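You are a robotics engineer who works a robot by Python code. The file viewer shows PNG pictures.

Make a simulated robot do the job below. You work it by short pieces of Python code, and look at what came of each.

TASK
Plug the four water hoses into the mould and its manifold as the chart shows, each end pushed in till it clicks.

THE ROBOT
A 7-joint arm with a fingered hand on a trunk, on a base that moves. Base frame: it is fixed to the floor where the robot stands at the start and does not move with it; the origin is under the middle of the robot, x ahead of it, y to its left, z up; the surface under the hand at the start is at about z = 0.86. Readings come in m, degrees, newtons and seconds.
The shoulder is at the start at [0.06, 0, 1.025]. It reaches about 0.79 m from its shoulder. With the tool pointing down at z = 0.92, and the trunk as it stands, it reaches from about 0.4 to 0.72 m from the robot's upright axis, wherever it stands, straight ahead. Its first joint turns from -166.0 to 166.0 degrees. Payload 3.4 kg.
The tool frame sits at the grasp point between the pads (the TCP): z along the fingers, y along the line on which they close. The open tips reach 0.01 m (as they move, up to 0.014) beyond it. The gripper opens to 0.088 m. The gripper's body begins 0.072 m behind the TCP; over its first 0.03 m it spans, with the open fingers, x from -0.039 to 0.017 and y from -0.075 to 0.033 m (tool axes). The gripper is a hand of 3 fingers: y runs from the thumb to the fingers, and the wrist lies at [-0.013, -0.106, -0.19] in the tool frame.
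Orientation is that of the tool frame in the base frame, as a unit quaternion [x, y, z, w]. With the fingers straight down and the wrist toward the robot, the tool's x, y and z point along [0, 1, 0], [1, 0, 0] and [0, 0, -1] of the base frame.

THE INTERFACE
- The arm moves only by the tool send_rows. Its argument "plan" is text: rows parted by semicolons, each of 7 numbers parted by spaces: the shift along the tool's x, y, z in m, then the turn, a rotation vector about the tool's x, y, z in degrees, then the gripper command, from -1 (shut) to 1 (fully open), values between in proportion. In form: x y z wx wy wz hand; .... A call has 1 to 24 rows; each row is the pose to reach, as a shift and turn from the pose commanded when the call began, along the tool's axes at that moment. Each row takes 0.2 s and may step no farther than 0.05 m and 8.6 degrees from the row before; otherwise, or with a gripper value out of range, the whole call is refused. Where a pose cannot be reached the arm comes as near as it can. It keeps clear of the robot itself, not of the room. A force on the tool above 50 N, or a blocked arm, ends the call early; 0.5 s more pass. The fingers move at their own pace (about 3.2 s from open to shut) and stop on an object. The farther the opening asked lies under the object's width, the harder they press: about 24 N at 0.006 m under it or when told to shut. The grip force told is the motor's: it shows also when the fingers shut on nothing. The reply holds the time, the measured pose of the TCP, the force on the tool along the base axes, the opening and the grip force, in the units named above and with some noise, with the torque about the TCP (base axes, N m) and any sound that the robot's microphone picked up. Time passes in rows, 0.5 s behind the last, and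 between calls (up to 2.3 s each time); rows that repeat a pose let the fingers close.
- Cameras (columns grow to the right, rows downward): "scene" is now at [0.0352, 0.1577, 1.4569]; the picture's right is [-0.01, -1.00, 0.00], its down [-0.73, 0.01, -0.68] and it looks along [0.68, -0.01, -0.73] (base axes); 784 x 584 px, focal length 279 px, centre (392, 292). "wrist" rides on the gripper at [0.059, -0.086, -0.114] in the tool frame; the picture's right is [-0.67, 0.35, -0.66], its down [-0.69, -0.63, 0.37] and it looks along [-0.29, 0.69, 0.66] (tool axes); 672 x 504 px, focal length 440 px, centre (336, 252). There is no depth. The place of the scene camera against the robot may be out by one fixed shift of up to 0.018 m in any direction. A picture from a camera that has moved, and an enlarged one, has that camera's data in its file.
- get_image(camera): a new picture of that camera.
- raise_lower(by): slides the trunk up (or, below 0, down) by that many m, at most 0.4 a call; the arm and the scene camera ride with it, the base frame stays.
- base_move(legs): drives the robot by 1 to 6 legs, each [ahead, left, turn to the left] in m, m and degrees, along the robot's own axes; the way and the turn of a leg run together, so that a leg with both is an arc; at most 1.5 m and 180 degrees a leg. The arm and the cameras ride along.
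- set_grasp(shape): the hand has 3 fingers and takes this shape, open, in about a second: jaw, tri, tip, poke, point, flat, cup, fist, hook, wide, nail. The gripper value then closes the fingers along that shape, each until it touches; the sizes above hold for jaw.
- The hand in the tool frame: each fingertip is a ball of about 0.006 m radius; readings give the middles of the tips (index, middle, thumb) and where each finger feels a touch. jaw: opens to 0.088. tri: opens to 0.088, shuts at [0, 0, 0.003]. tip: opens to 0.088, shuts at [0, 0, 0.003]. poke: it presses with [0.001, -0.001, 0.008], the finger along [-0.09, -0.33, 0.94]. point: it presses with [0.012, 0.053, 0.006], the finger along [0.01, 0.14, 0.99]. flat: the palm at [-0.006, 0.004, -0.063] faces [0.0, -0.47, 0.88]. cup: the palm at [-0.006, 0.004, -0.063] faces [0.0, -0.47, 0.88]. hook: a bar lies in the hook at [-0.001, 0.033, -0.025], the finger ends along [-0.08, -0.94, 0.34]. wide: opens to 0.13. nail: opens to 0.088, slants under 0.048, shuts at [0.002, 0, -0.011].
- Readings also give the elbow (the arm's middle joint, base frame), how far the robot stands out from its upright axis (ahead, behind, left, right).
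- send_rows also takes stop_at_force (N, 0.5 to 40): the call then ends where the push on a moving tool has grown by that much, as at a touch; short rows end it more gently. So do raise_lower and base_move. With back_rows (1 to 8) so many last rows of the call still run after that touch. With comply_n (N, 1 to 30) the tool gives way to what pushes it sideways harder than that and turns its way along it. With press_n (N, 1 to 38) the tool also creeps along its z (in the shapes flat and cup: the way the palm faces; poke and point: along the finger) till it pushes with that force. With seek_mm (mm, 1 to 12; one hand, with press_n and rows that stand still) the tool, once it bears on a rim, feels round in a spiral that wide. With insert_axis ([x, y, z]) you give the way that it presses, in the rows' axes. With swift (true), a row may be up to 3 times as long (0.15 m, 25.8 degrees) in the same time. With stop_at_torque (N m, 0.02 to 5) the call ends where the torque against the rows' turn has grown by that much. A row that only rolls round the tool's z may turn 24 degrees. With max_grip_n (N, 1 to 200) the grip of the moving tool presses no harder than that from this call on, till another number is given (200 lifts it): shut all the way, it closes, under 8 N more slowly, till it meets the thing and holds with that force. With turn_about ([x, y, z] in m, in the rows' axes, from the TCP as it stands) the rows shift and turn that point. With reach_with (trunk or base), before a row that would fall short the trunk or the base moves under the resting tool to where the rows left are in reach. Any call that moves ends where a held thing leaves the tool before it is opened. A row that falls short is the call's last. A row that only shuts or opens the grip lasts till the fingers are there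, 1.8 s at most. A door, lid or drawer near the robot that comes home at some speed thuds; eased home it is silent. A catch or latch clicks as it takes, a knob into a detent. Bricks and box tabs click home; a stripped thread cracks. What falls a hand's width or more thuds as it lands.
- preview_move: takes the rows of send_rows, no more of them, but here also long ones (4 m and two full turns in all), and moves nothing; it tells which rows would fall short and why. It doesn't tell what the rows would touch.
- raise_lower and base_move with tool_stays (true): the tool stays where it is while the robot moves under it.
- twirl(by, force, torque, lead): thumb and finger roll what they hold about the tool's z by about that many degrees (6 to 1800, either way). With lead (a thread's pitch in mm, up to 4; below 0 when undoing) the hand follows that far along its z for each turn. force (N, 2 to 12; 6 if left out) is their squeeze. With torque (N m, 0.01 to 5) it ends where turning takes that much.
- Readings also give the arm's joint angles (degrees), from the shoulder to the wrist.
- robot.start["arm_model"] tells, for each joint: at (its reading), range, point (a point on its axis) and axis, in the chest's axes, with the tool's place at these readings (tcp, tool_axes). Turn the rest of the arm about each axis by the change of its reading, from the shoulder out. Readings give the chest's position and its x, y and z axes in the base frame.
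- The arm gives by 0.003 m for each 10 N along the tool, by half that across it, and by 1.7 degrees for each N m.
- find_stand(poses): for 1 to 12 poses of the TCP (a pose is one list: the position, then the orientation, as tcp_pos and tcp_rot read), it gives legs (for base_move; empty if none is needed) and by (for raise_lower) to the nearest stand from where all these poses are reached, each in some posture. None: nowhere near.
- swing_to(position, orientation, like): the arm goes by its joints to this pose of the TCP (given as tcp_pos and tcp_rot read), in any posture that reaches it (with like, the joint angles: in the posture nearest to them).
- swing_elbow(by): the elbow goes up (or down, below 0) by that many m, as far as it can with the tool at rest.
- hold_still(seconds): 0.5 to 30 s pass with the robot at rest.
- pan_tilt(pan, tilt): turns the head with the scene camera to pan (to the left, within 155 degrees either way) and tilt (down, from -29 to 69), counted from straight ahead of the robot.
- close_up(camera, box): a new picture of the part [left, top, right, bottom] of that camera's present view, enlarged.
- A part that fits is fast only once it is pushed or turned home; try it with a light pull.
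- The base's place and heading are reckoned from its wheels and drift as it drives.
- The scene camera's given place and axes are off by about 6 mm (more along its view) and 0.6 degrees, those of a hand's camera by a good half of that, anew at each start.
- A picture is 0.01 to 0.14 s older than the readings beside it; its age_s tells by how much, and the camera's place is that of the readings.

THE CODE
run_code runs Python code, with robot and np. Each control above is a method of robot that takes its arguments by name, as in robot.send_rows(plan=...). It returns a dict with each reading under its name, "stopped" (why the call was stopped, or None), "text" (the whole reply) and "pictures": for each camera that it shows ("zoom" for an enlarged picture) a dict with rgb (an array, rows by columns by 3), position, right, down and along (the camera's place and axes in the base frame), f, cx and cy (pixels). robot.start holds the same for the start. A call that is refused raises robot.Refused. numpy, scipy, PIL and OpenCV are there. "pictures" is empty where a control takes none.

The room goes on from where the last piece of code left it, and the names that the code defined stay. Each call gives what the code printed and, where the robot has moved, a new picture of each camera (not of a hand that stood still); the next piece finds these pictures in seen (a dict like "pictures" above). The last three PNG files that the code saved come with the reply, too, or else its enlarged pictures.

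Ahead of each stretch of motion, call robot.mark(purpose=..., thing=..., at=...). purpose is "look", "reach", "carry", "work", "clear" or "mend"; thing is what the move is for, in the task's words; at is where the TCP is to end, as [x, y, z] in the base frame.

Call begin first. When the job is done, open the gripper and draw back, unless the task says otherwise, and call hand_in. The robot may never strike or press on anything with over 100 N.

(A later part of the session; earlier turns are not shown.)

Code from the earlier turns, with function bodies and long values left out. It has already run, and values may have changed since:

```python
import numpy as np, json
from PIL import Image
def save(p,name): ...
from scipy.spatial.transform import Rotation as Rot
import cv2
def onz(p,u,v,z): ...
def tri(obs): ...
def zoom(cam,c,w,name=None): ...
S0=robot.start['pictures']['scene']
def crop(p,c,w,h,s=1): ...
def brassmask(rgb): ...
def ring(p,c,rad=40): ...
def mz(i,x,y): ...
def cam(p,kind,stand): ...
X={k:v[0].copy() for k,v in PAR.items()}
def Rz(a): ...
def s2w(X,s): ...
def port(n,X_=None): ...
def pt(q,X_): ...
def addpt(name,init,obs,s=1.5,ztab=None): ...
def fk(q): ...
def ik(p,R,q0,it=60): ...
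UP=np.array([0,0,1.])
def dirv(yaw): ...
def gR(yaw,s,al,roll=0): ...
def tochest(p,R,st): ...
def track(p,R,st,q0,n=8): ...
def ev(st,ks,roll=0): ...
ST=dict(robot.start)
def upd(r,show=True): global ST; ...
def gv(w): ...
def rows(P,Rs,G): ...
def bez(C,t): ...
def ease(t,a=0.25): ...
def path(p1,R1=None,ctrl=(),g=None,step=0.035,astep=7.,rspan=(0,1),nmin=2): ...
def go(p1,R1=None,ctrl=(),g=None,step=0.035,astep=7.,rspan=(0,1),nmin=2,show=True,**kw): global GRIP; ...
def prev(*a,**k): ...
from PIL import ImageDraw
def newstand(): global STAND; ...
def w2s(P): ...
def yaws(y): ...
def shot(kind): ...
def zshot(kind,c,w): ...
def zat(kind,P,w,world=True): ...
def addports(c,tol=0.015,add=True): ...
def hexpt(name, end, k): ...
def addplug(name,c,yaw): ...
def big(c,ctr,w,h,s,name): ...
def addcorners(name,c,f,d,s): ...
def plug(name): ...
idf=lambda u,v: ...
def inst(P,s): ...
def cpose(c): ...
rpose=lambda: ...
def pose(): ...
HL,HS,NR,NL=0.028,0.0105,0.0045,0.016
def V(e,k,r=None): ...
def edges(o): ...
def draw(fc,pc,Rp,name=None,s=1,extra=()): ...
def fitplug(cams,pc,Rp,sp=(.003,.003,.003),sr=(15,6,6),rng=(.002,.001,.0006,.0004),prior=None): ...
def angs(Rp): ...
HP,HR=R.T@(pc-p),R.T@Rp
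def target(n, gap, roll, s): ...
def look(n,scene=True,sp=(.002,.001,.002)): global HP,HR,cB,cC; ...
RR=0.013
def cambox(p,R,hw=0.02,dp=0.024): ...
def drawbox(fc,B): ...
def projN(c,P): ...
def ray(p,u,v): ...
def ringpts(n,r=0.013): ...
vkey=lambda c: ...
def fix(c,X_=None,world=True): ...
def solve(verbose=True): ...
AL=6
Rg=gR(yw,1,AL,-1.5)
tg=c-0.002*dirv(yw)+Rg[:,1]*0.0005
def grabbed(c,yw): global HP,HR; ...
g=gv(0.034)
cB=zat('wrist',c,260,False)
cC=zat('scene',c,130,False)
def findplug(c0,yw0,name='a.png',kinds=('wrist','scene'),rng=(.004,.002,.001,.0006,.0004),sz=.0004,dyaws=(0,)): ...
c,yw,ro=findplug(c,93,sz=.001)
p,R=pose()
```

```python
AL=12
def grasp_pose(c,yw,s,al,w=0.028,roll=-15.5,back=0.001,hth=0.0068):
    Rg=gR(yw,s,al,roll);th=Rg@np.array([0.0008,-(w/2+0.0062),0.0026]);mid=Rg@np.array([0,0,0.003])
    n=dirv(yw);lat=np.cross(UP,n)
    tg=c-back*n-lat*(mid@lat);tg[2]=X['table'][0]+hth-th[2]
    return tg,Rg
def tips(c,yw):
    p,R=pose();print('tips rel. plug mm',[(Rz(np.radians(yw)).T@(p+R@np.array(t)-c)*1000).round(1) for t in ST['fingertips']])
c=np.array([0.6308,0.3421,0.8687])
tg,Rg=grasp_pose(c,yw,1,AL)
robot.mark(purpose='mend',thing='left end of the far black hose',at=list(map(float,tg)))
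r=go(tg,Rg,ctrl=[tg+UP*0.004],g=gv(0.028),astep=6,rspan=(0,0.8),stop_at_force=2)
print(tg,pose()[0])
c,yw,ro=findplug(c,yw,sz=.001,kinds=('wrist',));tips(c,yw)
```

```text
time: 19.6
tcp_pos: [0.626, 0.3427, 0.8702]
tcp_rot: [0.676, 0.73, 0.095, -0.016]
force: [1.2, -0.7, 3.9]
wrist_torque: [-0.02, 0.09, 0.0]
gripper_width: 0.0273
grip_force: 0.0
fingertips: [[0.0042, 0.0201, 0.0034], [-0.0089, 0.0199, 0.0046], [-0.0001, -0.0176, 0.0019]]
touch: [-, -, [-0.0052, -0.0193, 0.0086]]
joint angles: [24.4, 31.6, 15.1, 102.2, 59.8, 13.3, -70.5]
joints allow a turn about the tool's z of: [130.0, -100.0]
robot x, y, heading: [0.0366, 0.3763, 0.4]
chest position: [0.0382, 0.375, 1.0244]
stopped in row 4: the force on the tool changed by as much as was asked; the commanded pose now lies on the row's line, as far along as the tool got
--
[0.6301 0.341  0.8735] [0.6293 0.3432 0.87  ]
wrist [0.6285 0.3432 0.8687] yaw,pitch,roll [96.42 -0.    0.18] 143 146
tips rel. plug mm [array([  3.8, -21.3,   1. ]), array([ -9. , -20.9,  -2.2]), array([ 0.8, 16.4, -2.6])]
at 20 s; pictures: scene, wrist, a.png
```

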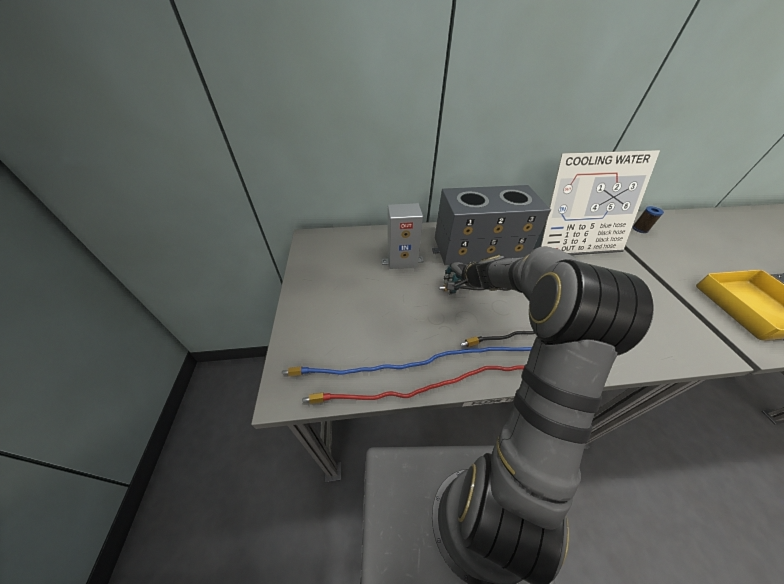

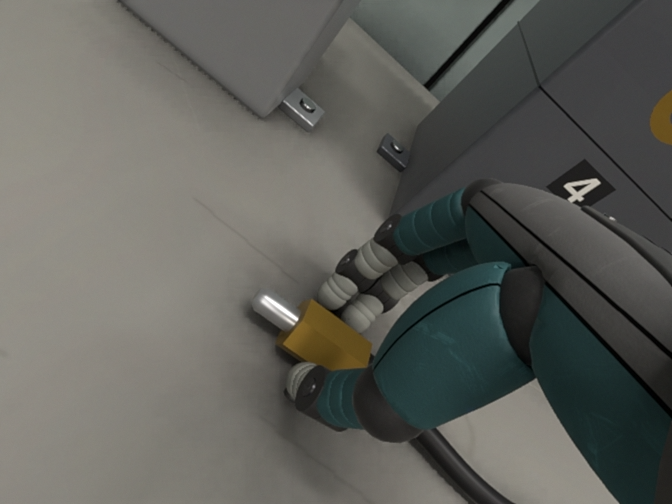

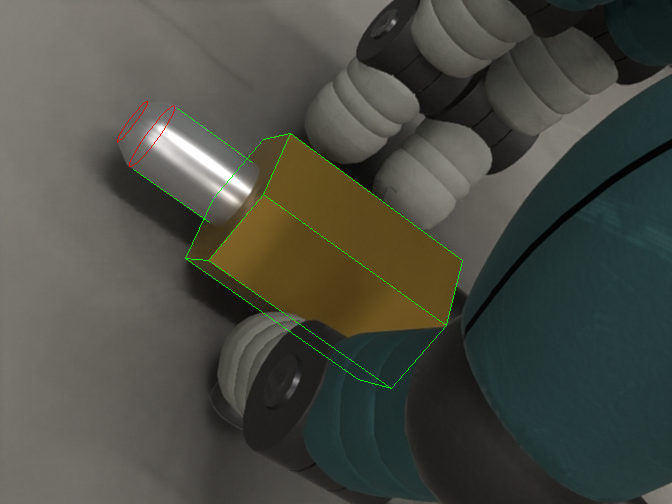

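```python
tg,Rg=grasp_pose(c,yw,1,AL,hth=0.0072)
r=go(tg,Rg,ctrl=[tg+UP*0.001],astep=4)
print(tg,pose()[0])
c,yw,ro=findplug(c,yw,sz=.001,kinds=('wrist',));tips(c,yw)
```

```text
time: 21.1
tcp_pos: [0.6245, 0.3405, 0.876]
tcp_rot: [0.651, 0.741, 0.166, 0.014]
force: [-0.3, 0.4, 1.4]
wrist_torque: [0.01, 0.01, 0.01]
gripper_width: 0.0279
grip_force: 0.1
fingertips: [[0.0042, 0.0201, 0.0034], [-0.0089, 0.0199, 0.0046], [0.0001, -0.0235, 0.003]]
touch: [-, -, [-0.0038, -0.0247, 0.0095]]
joint angles: [61.1, 47.0, 57.0, 107.3, 70.5, -1.8, -104.5]
joints allow a turn about the tool's z of: [160.0, -110.0]
robot x, y, heading: [0.0366, 0.3763, 0.4]
chest position: [0.0385, 0.3751, 1.0245]
--
[0.6279 0.3421 0.8739] [0.6265 0.3407 0.8758]
wrist [0.6283 0.3424 0.8682] yaw,pitch,roll [95.26 -1.16 -1.45] 60 78
tips rel. plug mm [array([  3.5, -18.1,  10.5]), array([ -9.1, -19.1,   6.9]), array([-1.1, 23.8, -1.4])]
at 21 s; pictures: scene, wrist, a.png
```

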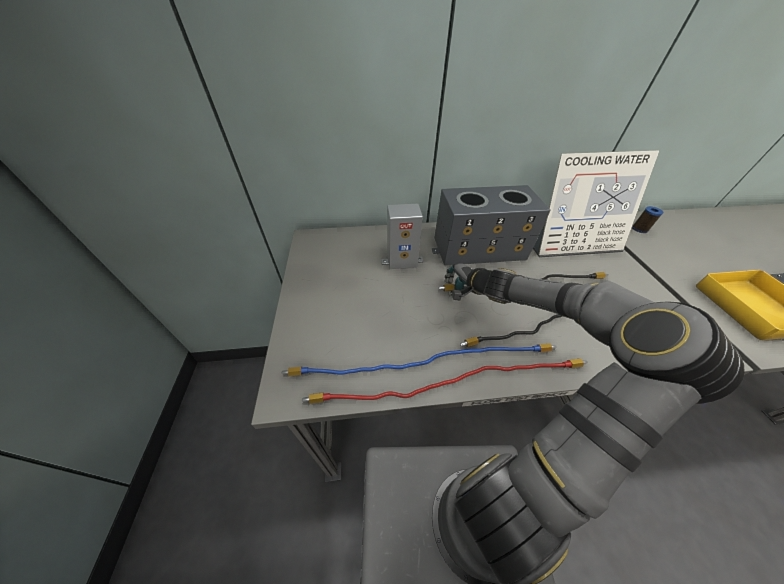

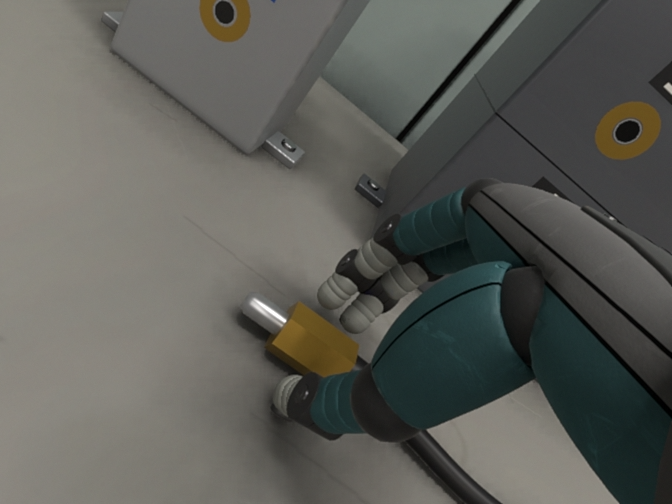

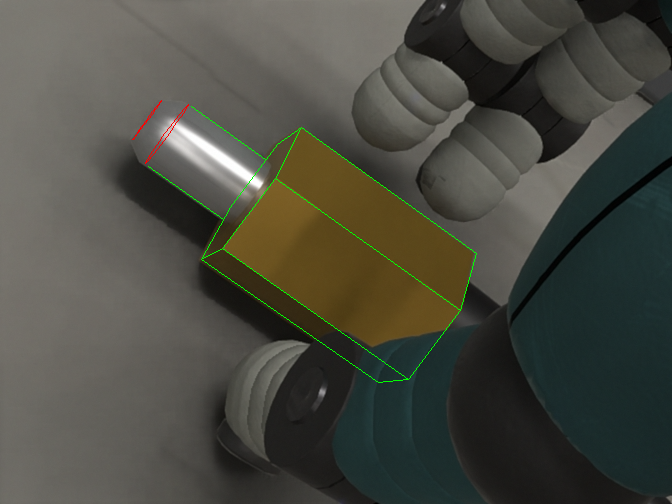

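```python
p,R=pose();lat=np.cross(UP,dirv(yw))
P=[p-lat*0.0008-UP*0.0008,p-lat*0.0015-UP*0.0018,p-lat*0.0015-UP*0.0026]+[p-lat*0.0015-UP*0.0026]*3
r=upd(robot.send_rows(plan=rows(P,[R]*6,[-1]*6),max_grip_n=12));GRIP=-1
print(pose()[0])
grabbed(c,yw)
```

```text
time: 22.5
tcp_pos: [0.6275, 0.3404, 0.8738]
tcp_rot: [0.649, 0.742, 0.167, 0.015]
force: [-0.4, -0.1, 3.5]
mean force: [-0.18, 0.13, 2.63]
wrist_torque: [0.01, 0.01, 0.01]
gripper_width: 0.0138
grip_force: 11.7
fingertips: [[0.0054, 0.0126, 0.0026], [-0.0094, 0.0121, 0.0024], [-0.0006, -0.0139, 0.0013]]
touch: [[0.0059, 0.0079, 0.0042], [-0.0101, 0.0092, 0.0044], [0.0003, -0.0109, 0.0019]]
joint angles: [61.2, 48.4, 57.4, 106.8, 69.6, -2.3, -104.5]
joints allow a turn about the tool's z of: [160.0, -110.0]
robot x, y, heading: [0.0366, 0.3762, 0.4]
chest position: [0.0385, 0.375, 1.0247]
--
[0.6287 0.3404 0.8747]
[0.6285 0.3425 0.8703] [95.07 -0.13  4.16] 131 133
in hand [ 0.0012 -0.0012  0.0046] [0.9783 0.0149 0.2066]
tips in plug frame mm [array([  3.9, -12. ,   7.2]), array([-10.6, -12.7,   4.5]), array([-2.6, 12.9, -1.6])]
at 23 s; pictures: scene, wrist, a.png, b.png
```

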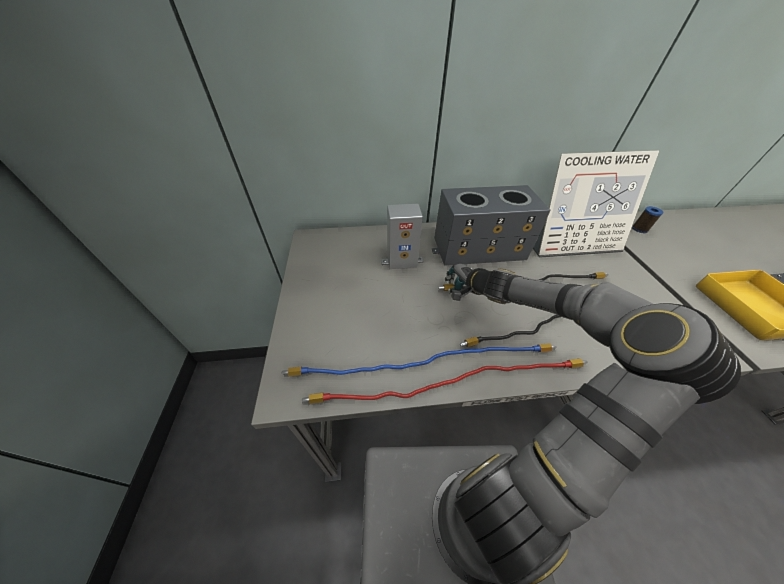

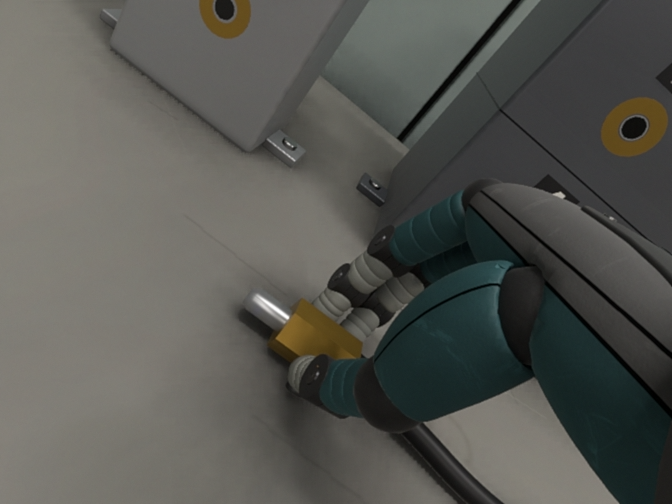

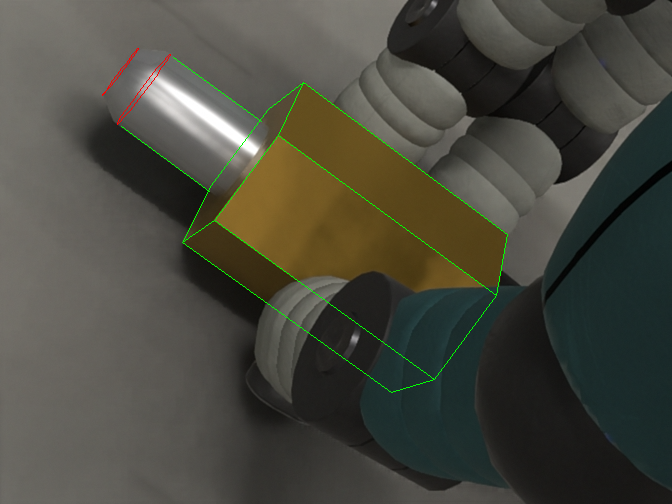

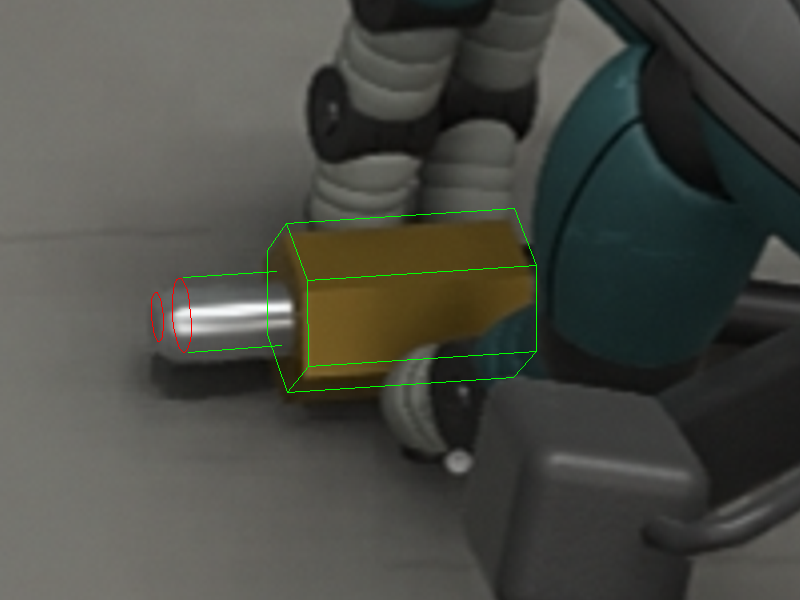

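```python
def drawtips(fc,im,s,r_=0.006):
    p,R=pose();d=ImageDraw.Draw(im)
    for t in ST['fingertips']:
        P=p+R@np.array(t);u=projN(fc,P)*s;rr=r_*fc['f']/((P-fc['position'])@fc['along'])*s
        d.ellipse([u[0]-rr,u[1]-rr,u[0]+rr,u[1]+rr],outline=(255,0,255))
    return im
p,R=pose();pc,Rp=p+R@HP,R@HR
fB=fix(zat('wrist',pc,160,False),world=False);drawtips(fB,draw(fB,pc,Rp,None,2),2).save('a.png')
fc=fix(zat('scene',pc,130,False),world=False)
o=fitplug([fc],pc,Rp,sp=(.003,.003,.003),sr=(3,2,2));print(o[0]-pc,angs(o[1]),o[2:])
u=projN(fc,pc)*6;drawtips(fc,draw(fc,o[0],o[1],None,6),6).crop((int(u[0]-500),int(u[1]-400),int(u[0]+500),int(u[1]+400))).save('b.png')
```

```text
[-0.0009  0.0005 -0.0008] [94.95 -0.34  3.81] (101, 118)
at 23 s; pictures: a.png, b.png
```

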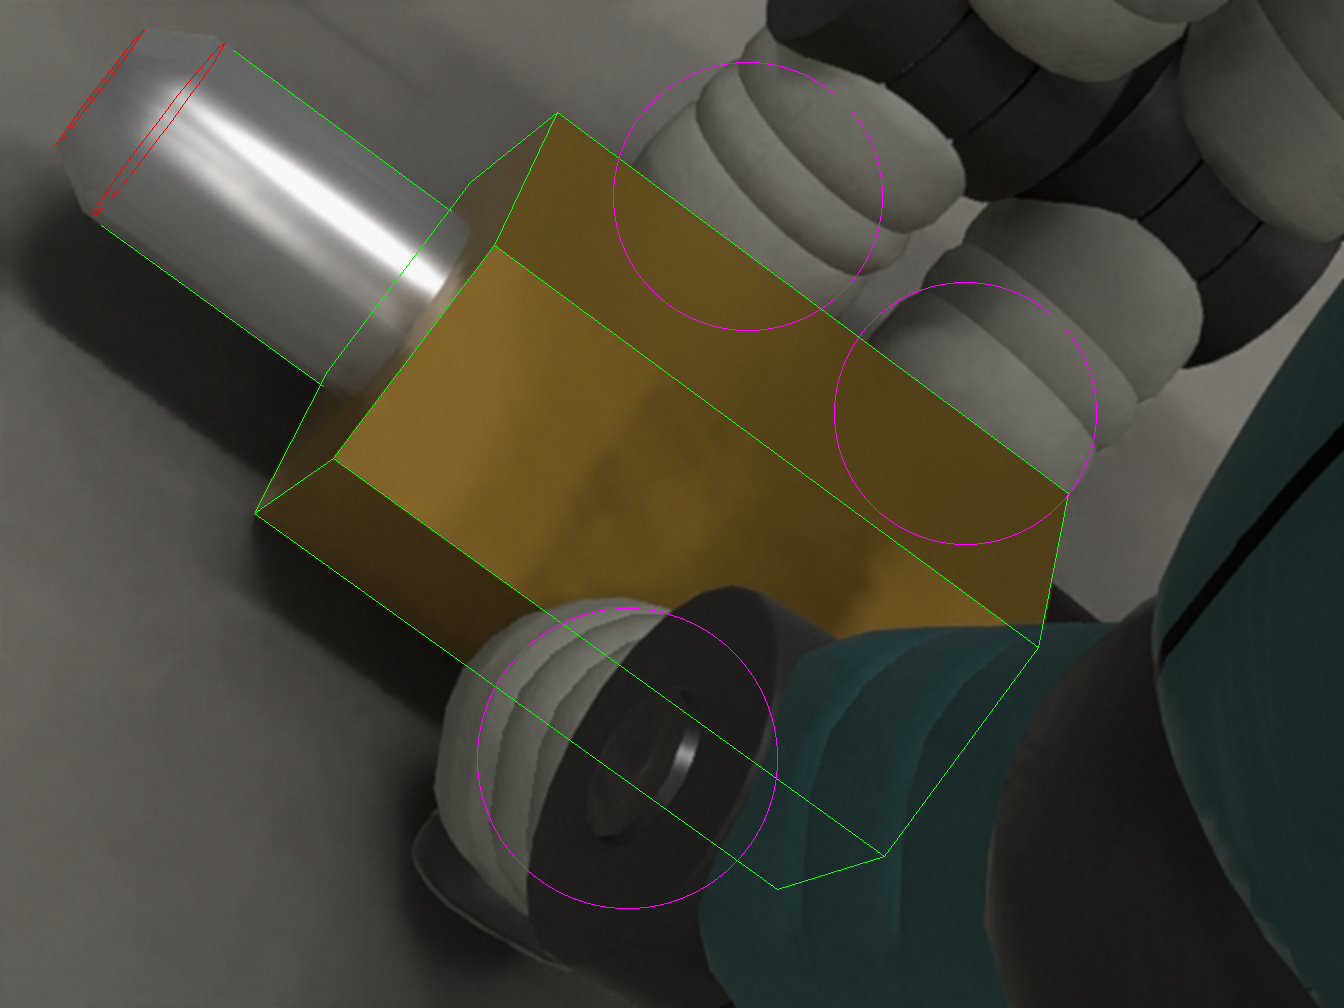

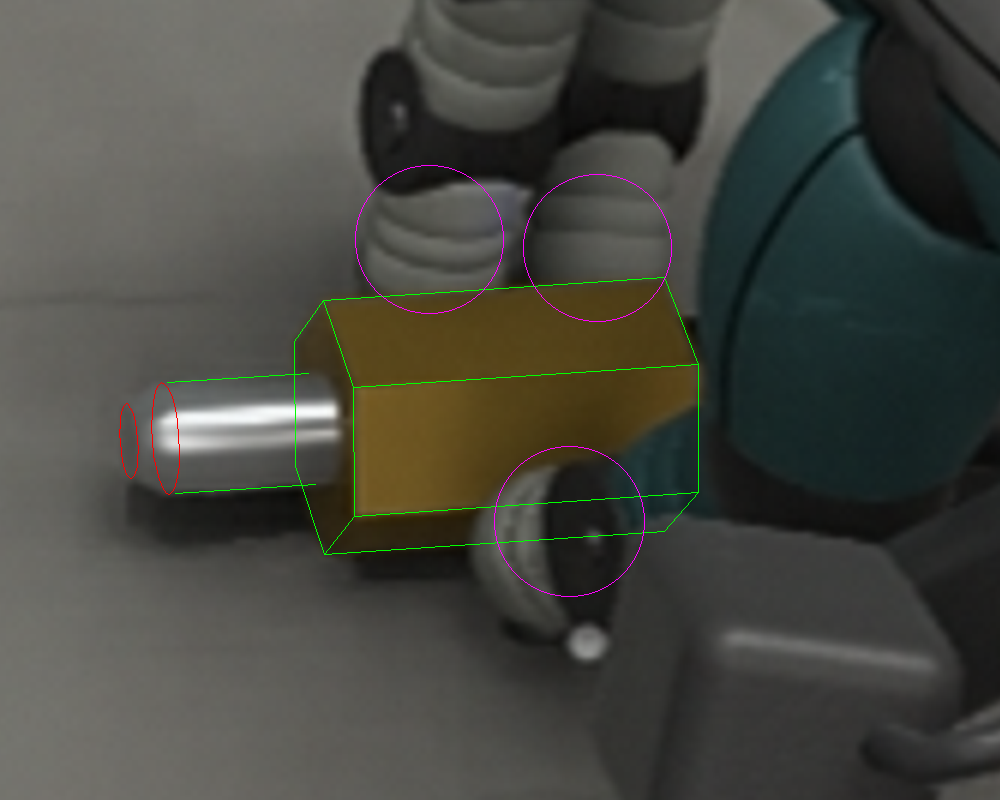

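```python
p,R=pose()
tp,tR,d=target('4',0.015,3,1);print(tp)
kw=dict(ctrl=[p+UP*0.06,tp-d*0.04+UP*0.01],rspan=(0.08,1),astep=8)
prev(tp,tR,**kw)
robot.mark(purpose='carry',thing='black hose end to port 4',at=list(map(float,tp)))
r=go(tp,tR,**kw)
look('4')
```

```text
[0.69   0.285  0.9183]
17 rows: every row is in reach
fingertips at the last pose, as now bent (base frame): [[0.695, 0.274, 0.914], [0.682, 0.272, 0.911], [0.687, 0.299, 0.916]]
time: 26.6
tcp_pos: [0.6879, 0.2848, 0.917]
tcp_rot: [0.993, 0.053, 0.103, -0.034]
force: [0.7, -0.3, -1.1]
wrist_torque: [0.02, 0.0, 0.03]
gripper_width: 0.0132
grip_force: 11.6
fingertips: [[0.0046, 0.0102, 0.0027], [-0.0094, 0.0121, 0.0024], [-0.0013, -0.0144, 0.0013]]
touch: [[0.0044, 0.0064, 0.0028], [-0.0085, 0.0087, 0.0034], [-0.0009, -0.0112, 0.0023]]
joint angles: [23.4, 58.7, 48.7, 57.3, 102.8, -77.3, -67.5]
joints allow a turn about the tool's z of: [20.0, -90.0]
robot x, y, heading: [0.0366, 0.3762, 0.4]
chest position: [0.0387, 0.3735, 1.0238]
--
tcp [0.69   0.2851 0.915 ] in hand [ 0.0005 -0.0022  0.0055] [ 0.9856 -0.0977  0.1379] yaw,pitch,roll [11.98  4.26 30.88] inl 118 133 port yaw 5.67
tip - port (ahead,left,up) mm [-15.7   4.5  -2.1]
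at 27 s; pictures: scene, wrist, a.png, b.png
```

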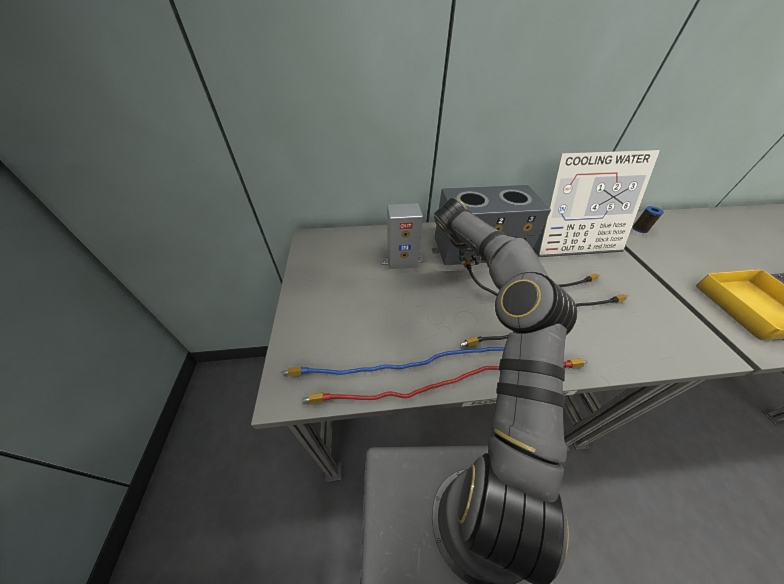

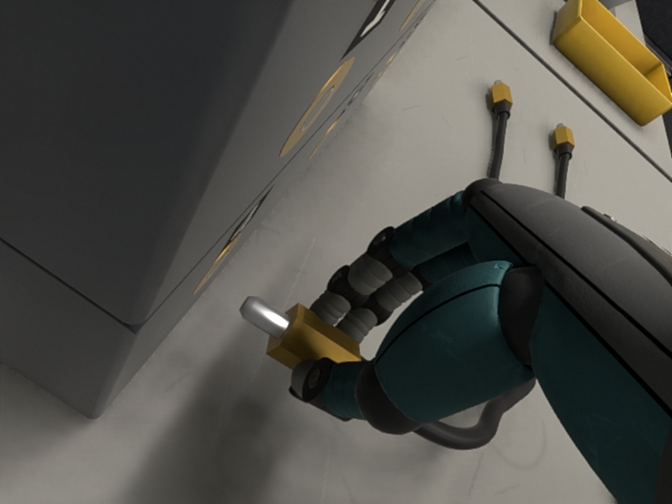

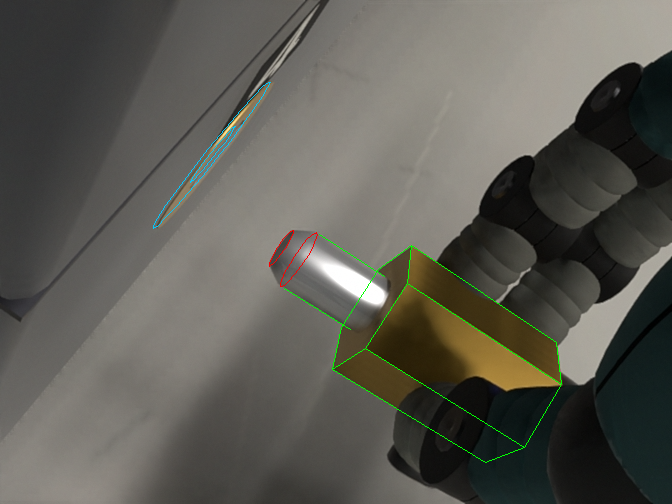

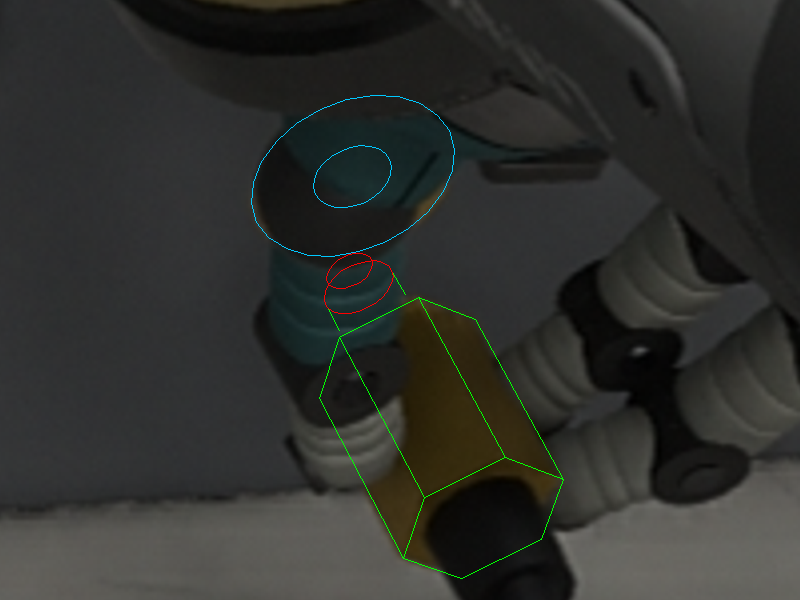

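```python
tp,tR,d=target('4',0.003,3,1);print(tp)
robot.mark(purpose='carry',thing='black hose end to port 4',at=list(map(float,tp)))
r=go(tp,tR,ctrl=[tp-d*0.006],astep=4,max_grip_n=18)
look('4')
```

```text
[0.7026 0.2853 0.9194]
time: 28.4
tcp_pos: [0.7022, 0.2855, 0.9215]
tcp_rot: [0.997, -0.001, 0.068, -0.025]
force: [1.0, -0.7, -0.1]
wrist_torque: [-0.01, -0.02, 0.04]
gripper_width: 0.0121
grip_force: 18.1
fingertips: [[0.0036, 0.01, 0.0033], [-0.0087, 0.0109, 0.0038], [-0.0003, -0.014, 0.0031]]
touch: [[0.0031, 0.0069, 0.0032], [-0.0091, 0.0079, 0.0022], [-0.0003, -0.0115, 0.0027]]
joint angles: [9.7, 71.0, 45.9, 25.8, 102.5, -89.0, -78.4]
joints allow a turn about the tool's z of: [0.0, -100.0]
robot x, y, heading: [0.0366, 0.3762, 0.4]
chest position: [0.0387, 0.3736, 1.0238]
--
tcp [0.7018 0.2843 0.922 ] in hand [ 0.0009 -0.0019  0.0051] [ 0.9916 -0.0591  0.1148] yaw,pitch,roll [ 3.58  1.27 28.78] inl 15 16 port yaw 5.67
tip - port (ahead,left,up) mm [-3.6 -2.4  3.6]
at 28 s; pictures: scene, wrist, a.png, b.png
```

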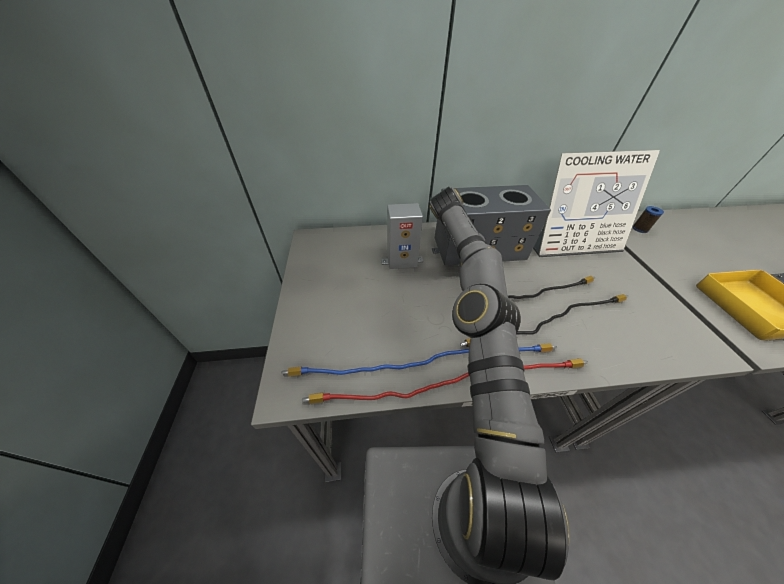

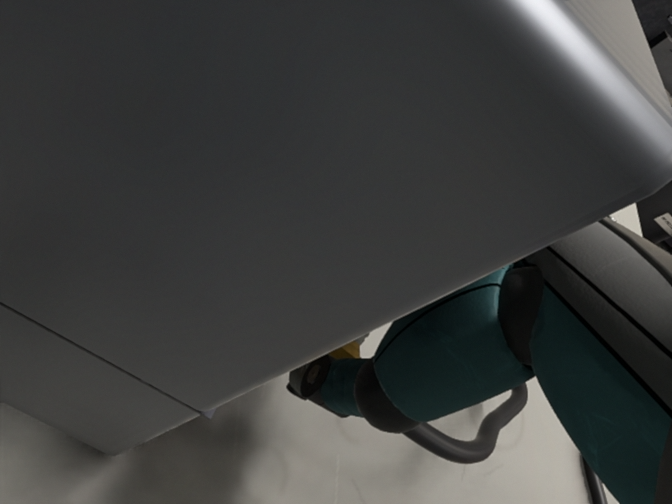

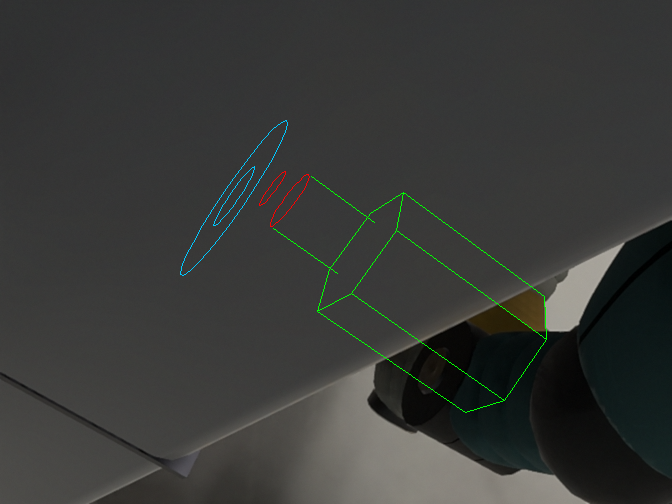

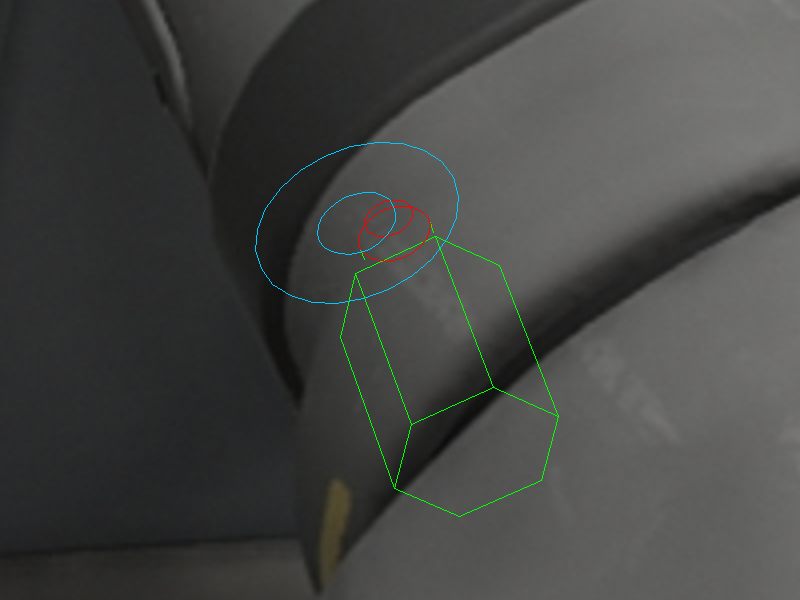

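```python
print('table edge',[onz(fix(cam(S0,'scene',0)),*uv,0.859) for uv in [(75,408),(300,387),(510,365)]])
HP=np.array([0.0007,-0.002,0.0055])
p,R=pose();tp=p-d*0.015-UP*0.002
robot.mark(purpose='mend',thing='black hose end to port 4',at=list(map(float,tp)))
r=go(tp,R,show=False)
r=upd(robot.base_move(legs=[[0.06,0.04,0]],tool_stays=True))
newstand()
look('4')
```

```text
table edge [array([0.2547, 0.7941, 0.859 ]), array([0.2957, 0.3388, 0.859 ]), array([ 0.345 , -0.1423,  0.859 ])]
time: 31.6
tcp_pos: [0.6852, 0.2817, 0.92]
tcp_rot: [0.997, -0.002, 0.068, -0.026]
force: [-1.3, -0.5, 0.0]
wrist_torque: [-0.01, -0.03, -0.02]
gripper_width: 0.0118
grip_force: 17.8
fingertips: [[0.0038, 0.0117, 0.0034], [-0.0086, 0.0122, 0.0032], [-0.0006, -0.0141, 0.002]]
touch: [[0.0036, 0.0077, 0.0029], [-0.0088, 0.0083, 0.0024], [-0.0013, -0.0107, 0.002]]
joint angles: [34.6, 49.8, 50.1, 73.7, 106.9, -78.9, -62.7]
robot x, y, heading: [0.0973, 0.4133, 0.2]
chest position: [0.097, 0.4151, 1.0243]
--
tcp [0.6871 0.2812 0.9192] in hand [ 0.0002 -0.0018  0.0054] [ 0.9866 -0.0421  0.1576] yaw,pitch,roll [ 2.6  -1.12 31.88] inl 106 123 port yaw 5.67
tip - port (ahead,left,up) mm [-19.1  -4.8  -0.8]
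at 32 s; pictures: scene, wrist, a.png, b.png
```

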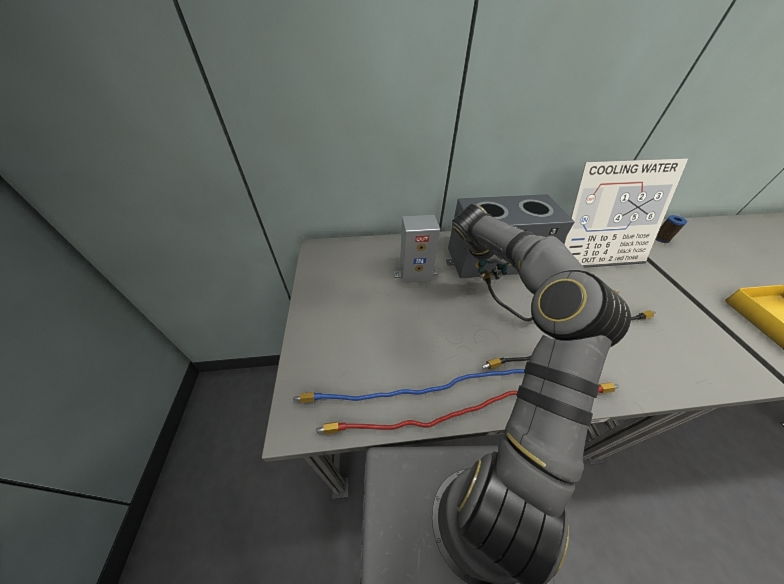

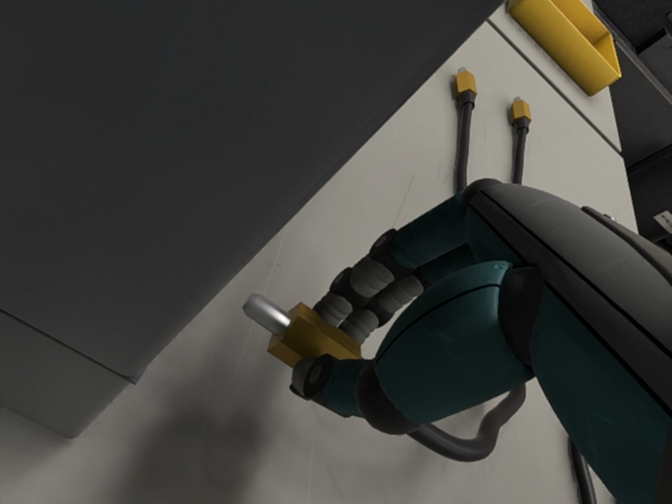

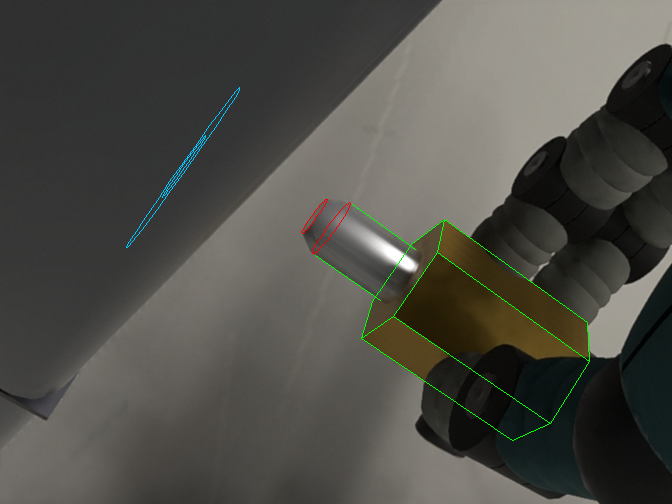

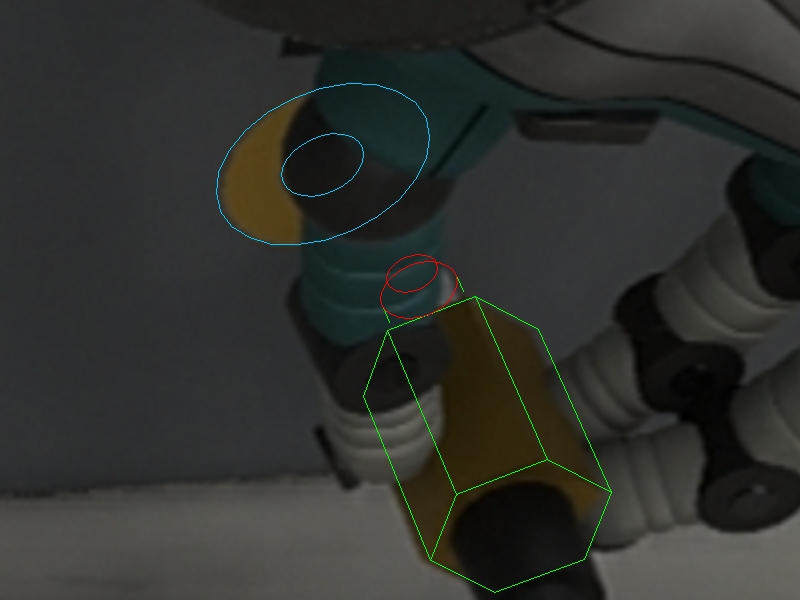

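```python
def status(n):
    p,R=pose();tip=p+R@(HP+HR[:,0]*(HL/2+NL));B=Rz(np.radians(yaws(np.degrees(X['mould'][2]))))
    e=B.T@(tip-w2s(port(n)));print('tcp',p,'tip - port (ahead,left,up) mm',(e*1000).round(1));return e
def insert(n,roll,s,corr=(0,0),f=8,depth=0.017,v=0.0025,**kw):
    p,R=pose();tp,tR,d=target(n,0.004,roll,s);tp=tp+np.cross(UP,d)*corr[0]+UP*corr[1]
    rv=Rot.from_matrix(tR@R.T).as_rotvec();m=max(2,int(np.ceil(np.linalg.norm(tp-p)/0.005)),int(np.ceil(np.degrees(np.linalg.norm(rv))/3)))
    T=[(i+1)/m for i in range(m)]
    P=[bez([p,tp-d*((tp-p)@d)*0.5,tp],t) for t in T];Rs=[Rot.from_rotvec(rv*t*(2-t)).as_matrix()@R for t in T]
    k=int(np.ceil((depth+0.004)/v));P+=[tp+d*(depth+0.004)*(i+1)/k for i in range(k)];Rs+=[tR]*k
    robot.mark(purpose='work',thing='hose end into port '+n,at=list(map(float,P[-1])))
    r=upd(robot.send_rows(plan=rows(P,Rs,[GRIP]*len(P)),stop_at_force=f,**kw));status(n);return r
def sview(n,name='b.png'):
    p,R=pose();pc,Rp=p+R@HP,R@HR;fc=fix(zat('scene',pc,130,False),world=False);u=projN(fc,pc)*4
    ex=[[w2s(P) for P in ringpts(n,r_)+ringpts(n,r_)[:1]] for r_ in (RR,0.005)]
    draw(fc,pc,Rp,None,4,ex).crop((int(u[0]-400),int(u[1]-350),int(u[0]+400),int(u[1]+250))).save(name)
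r=insert('4',3,1,corr=(-0.0006,0))
sview('4')
```

```text
time: 35.0
tcp_pos: [0.7161, 0.2862, 0.9207]
tcp_rot: [0.997, 0.022, 0.074, -0.025]
force: [-3.5, -1.3, 0.1]
wrist_torque: [0.01, 0.02, 0.03]
gripper_width: 0.0114
grip_force: 18.3
fingertips: [[0.003, 0.011, 0.0029], [-0.0102, 0.0112, 0.0025], [-0.0019, -0.0145, 0.0014]]
touch: [[0.0029, 0.0078, 0.0034], [-0.0099, 0.0079, 0.0033], [-0.0019, -0.0106, 0.002]]
joint angles: [29.5, 54.9, 48.9, 63.5, 104.8, -79.3, -67.7]
joints allow a turn about the tool's z of: [20.0, -90.0]
robot x, y, heading: [0.0972, 0.4132, 0.2]
chest position: [0.0967, 0.4149, 1.0243]
stopped in row 13: the force on the tool changed by as much as was asked; the commanded pose now lies on the row's line, as far along as the tool got
--
tcp [0.7178 0.2877 0.9195] tip - port (ahead,left,up) mm [12.1  0.1 -0.2]
at 35 s; pictures: scene, wrist, b.png
```

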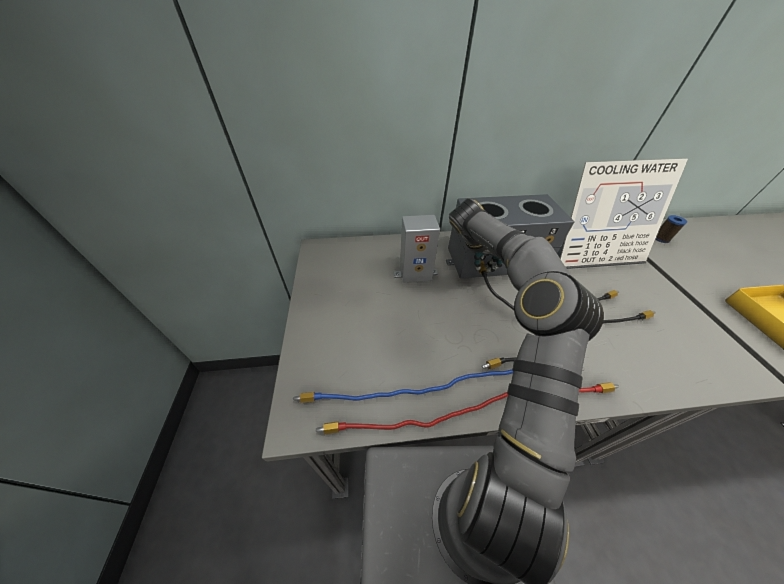

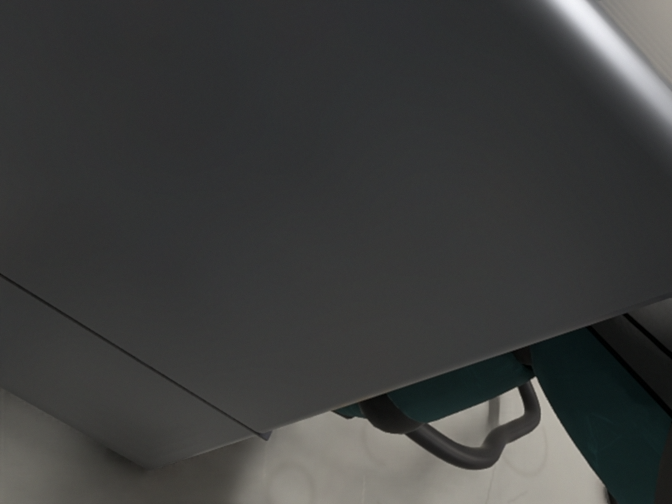

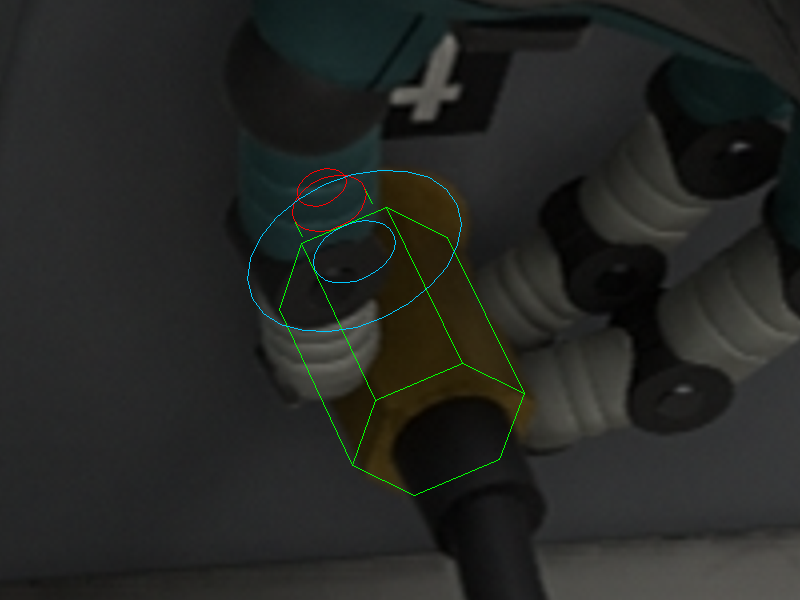

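```python
def push(n,dist,f=20,v=0.002,**kw):
    p,R=pose();d=dirv(yaws(np.degrees(X['mould'][2])));k=max(1,int(np.ceil(abs(dist)/v)))
    P=[p+d*dist*(i+1)/k for i in range(k)]
    robot.mark(purpose='work',thing=('hose end into port ' if dist>0 else 'light pull on the hose end in port ')+n,at=list(map(float,P[-1])))
    r=upd(robot.send_rows(plan=rows(P,[R]*k,[GRIP]*k),stop_at_force=f,**kw));status(n);return r
r=push('4',0.008,18,max_grip_n=24)
sview('4')
```

```text
time: 36.5
tcp_pos: [0.7215, 0.2857, 0.9222]
tcp_rot: [0.997, 0.024, 0.075, -0.027]
force: [-12.7, -1.6, 1.1]
wrist_torque: [-0.02, 0.0, 0.01]
gripper_width: 0.0104
grip_force: 24.4
fingertips: [[0.003, 0.011, 0.0029], [-0.0092, 0.0115, 0.0028], [-0.004, -0.0131, 0.0017]]
touch: [[0.0031, 0.0074, 0.0035], [-0.009, 0.0084, 0.0025], [-0.0039, -0.0102, 0.002]]
joint angles: [28.6, 56.0, 48.7, 61.3, 104.7, -79.5, -68.8]
joints allow a turn about the tool's z of: [20.0, -90.0]
robot x, y, heading: [0.0971, 0.4132, 0.2]
chest position: [0.0954, 0.4155, 1.025]
--
tcp [0.7213 0.2866 0.9208] tip - port (ahead,left,up) mm [15.5 -1.3  1.3]
at 36 s; pictures: scene, wrist, b.png
```

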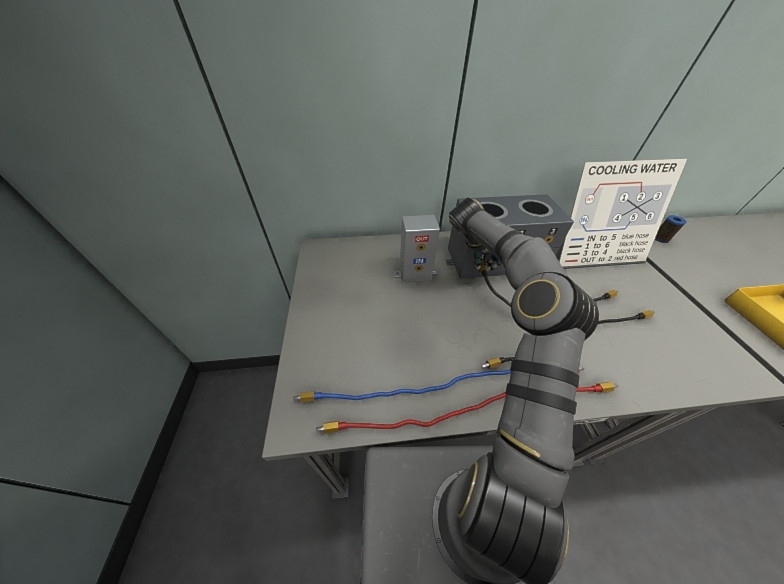

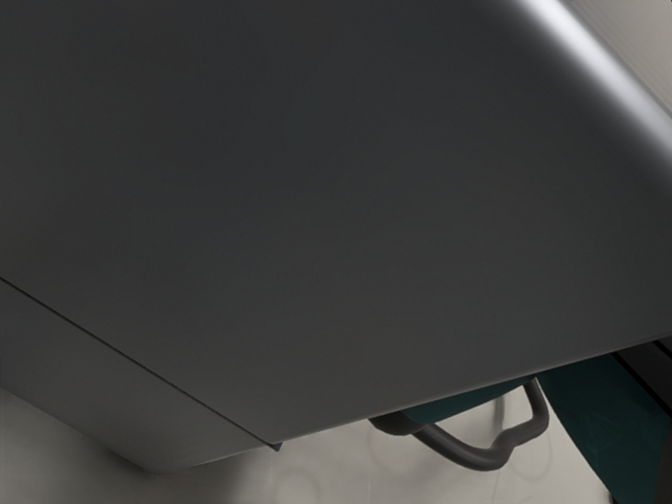

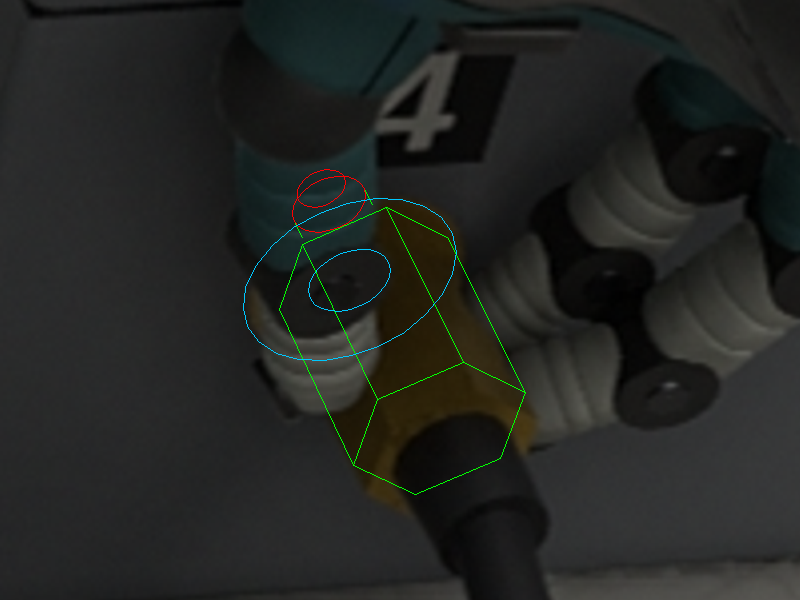

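```python
def push(n,dist,f=20,v=0.002,lean=0,dz=0,dy=0,**kw):
    p,R=pose();d=dirv(yaws(np.degrees(X['mould'][2])));k=max(1,int(np.ceil(abs(dist)/v)));lat=np.cross(UP,d)
    Rs=[Rot.from_rotvec(lat*np.radians(lean)*(i+1)/k).as_matrix()@R for i in range(k)]
    P=[p+R@HP+(d*dist+UP*dz+lat*dy)*(i+1)/k-Rs[i]@HP for i in range(k)]
    robot.mark(purpose='work',thing=('hose end into port ' if dist>0 else 'light pull on the hose end in port ')+n,at=list(map(float,P[-1])))
    r=upd(robot.send_rows(plan=rows(P,Rs,[GRIP]*k),stop_at_force=f,**kw));status(n);return r
r=push('4',0.007,14,lean=4,dz=-0.0005)
sview('4')
```

```text
time: 38.5
tcp_pos: [0.7264, 0.2873, 0.9211]
tcp_rot: [0.998, 0.025, 0.06, -0.024]
force: [-13.9, -1.6, 0.7]
wrist_torque: [0.06, -0.33, 0.07]
gripper_width: 0.0103
grip_force: 23.7
fingertips: [[0.0033, 0.0097, 0.0023], [-0.01, 0.0118, 0.0034], [-0.0039, -0.0138, 0.0028]]
touch: [[0.0031, 0.0074, 0.002], [-0.0104, 0.0081, 0.0027], [-0.0038, -0.0096, 0.002]]
joint angles: [25.8, 58.6, 48.0, 55.3, 104.6, -81.9, -72.3]
joints allow a turn about the tool's z of: [10.0, -90.0]
robot x, y, heading: [0.0974, 0.4133, 0.2]
chest position: [0.0957, 0.4157, 1.025]
heard: snap
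stopped in row 4: the force on the tool changed by as much as was asked; the commanded pose now lies on the row's line, as far along as the tool got
--
tcp [0.7274 0.287  0.9201] tip - port (ahead,left,up) mm [21.4 -1.3 -0.4]
at 39 s; pictures: scene, wrist, b.png
```

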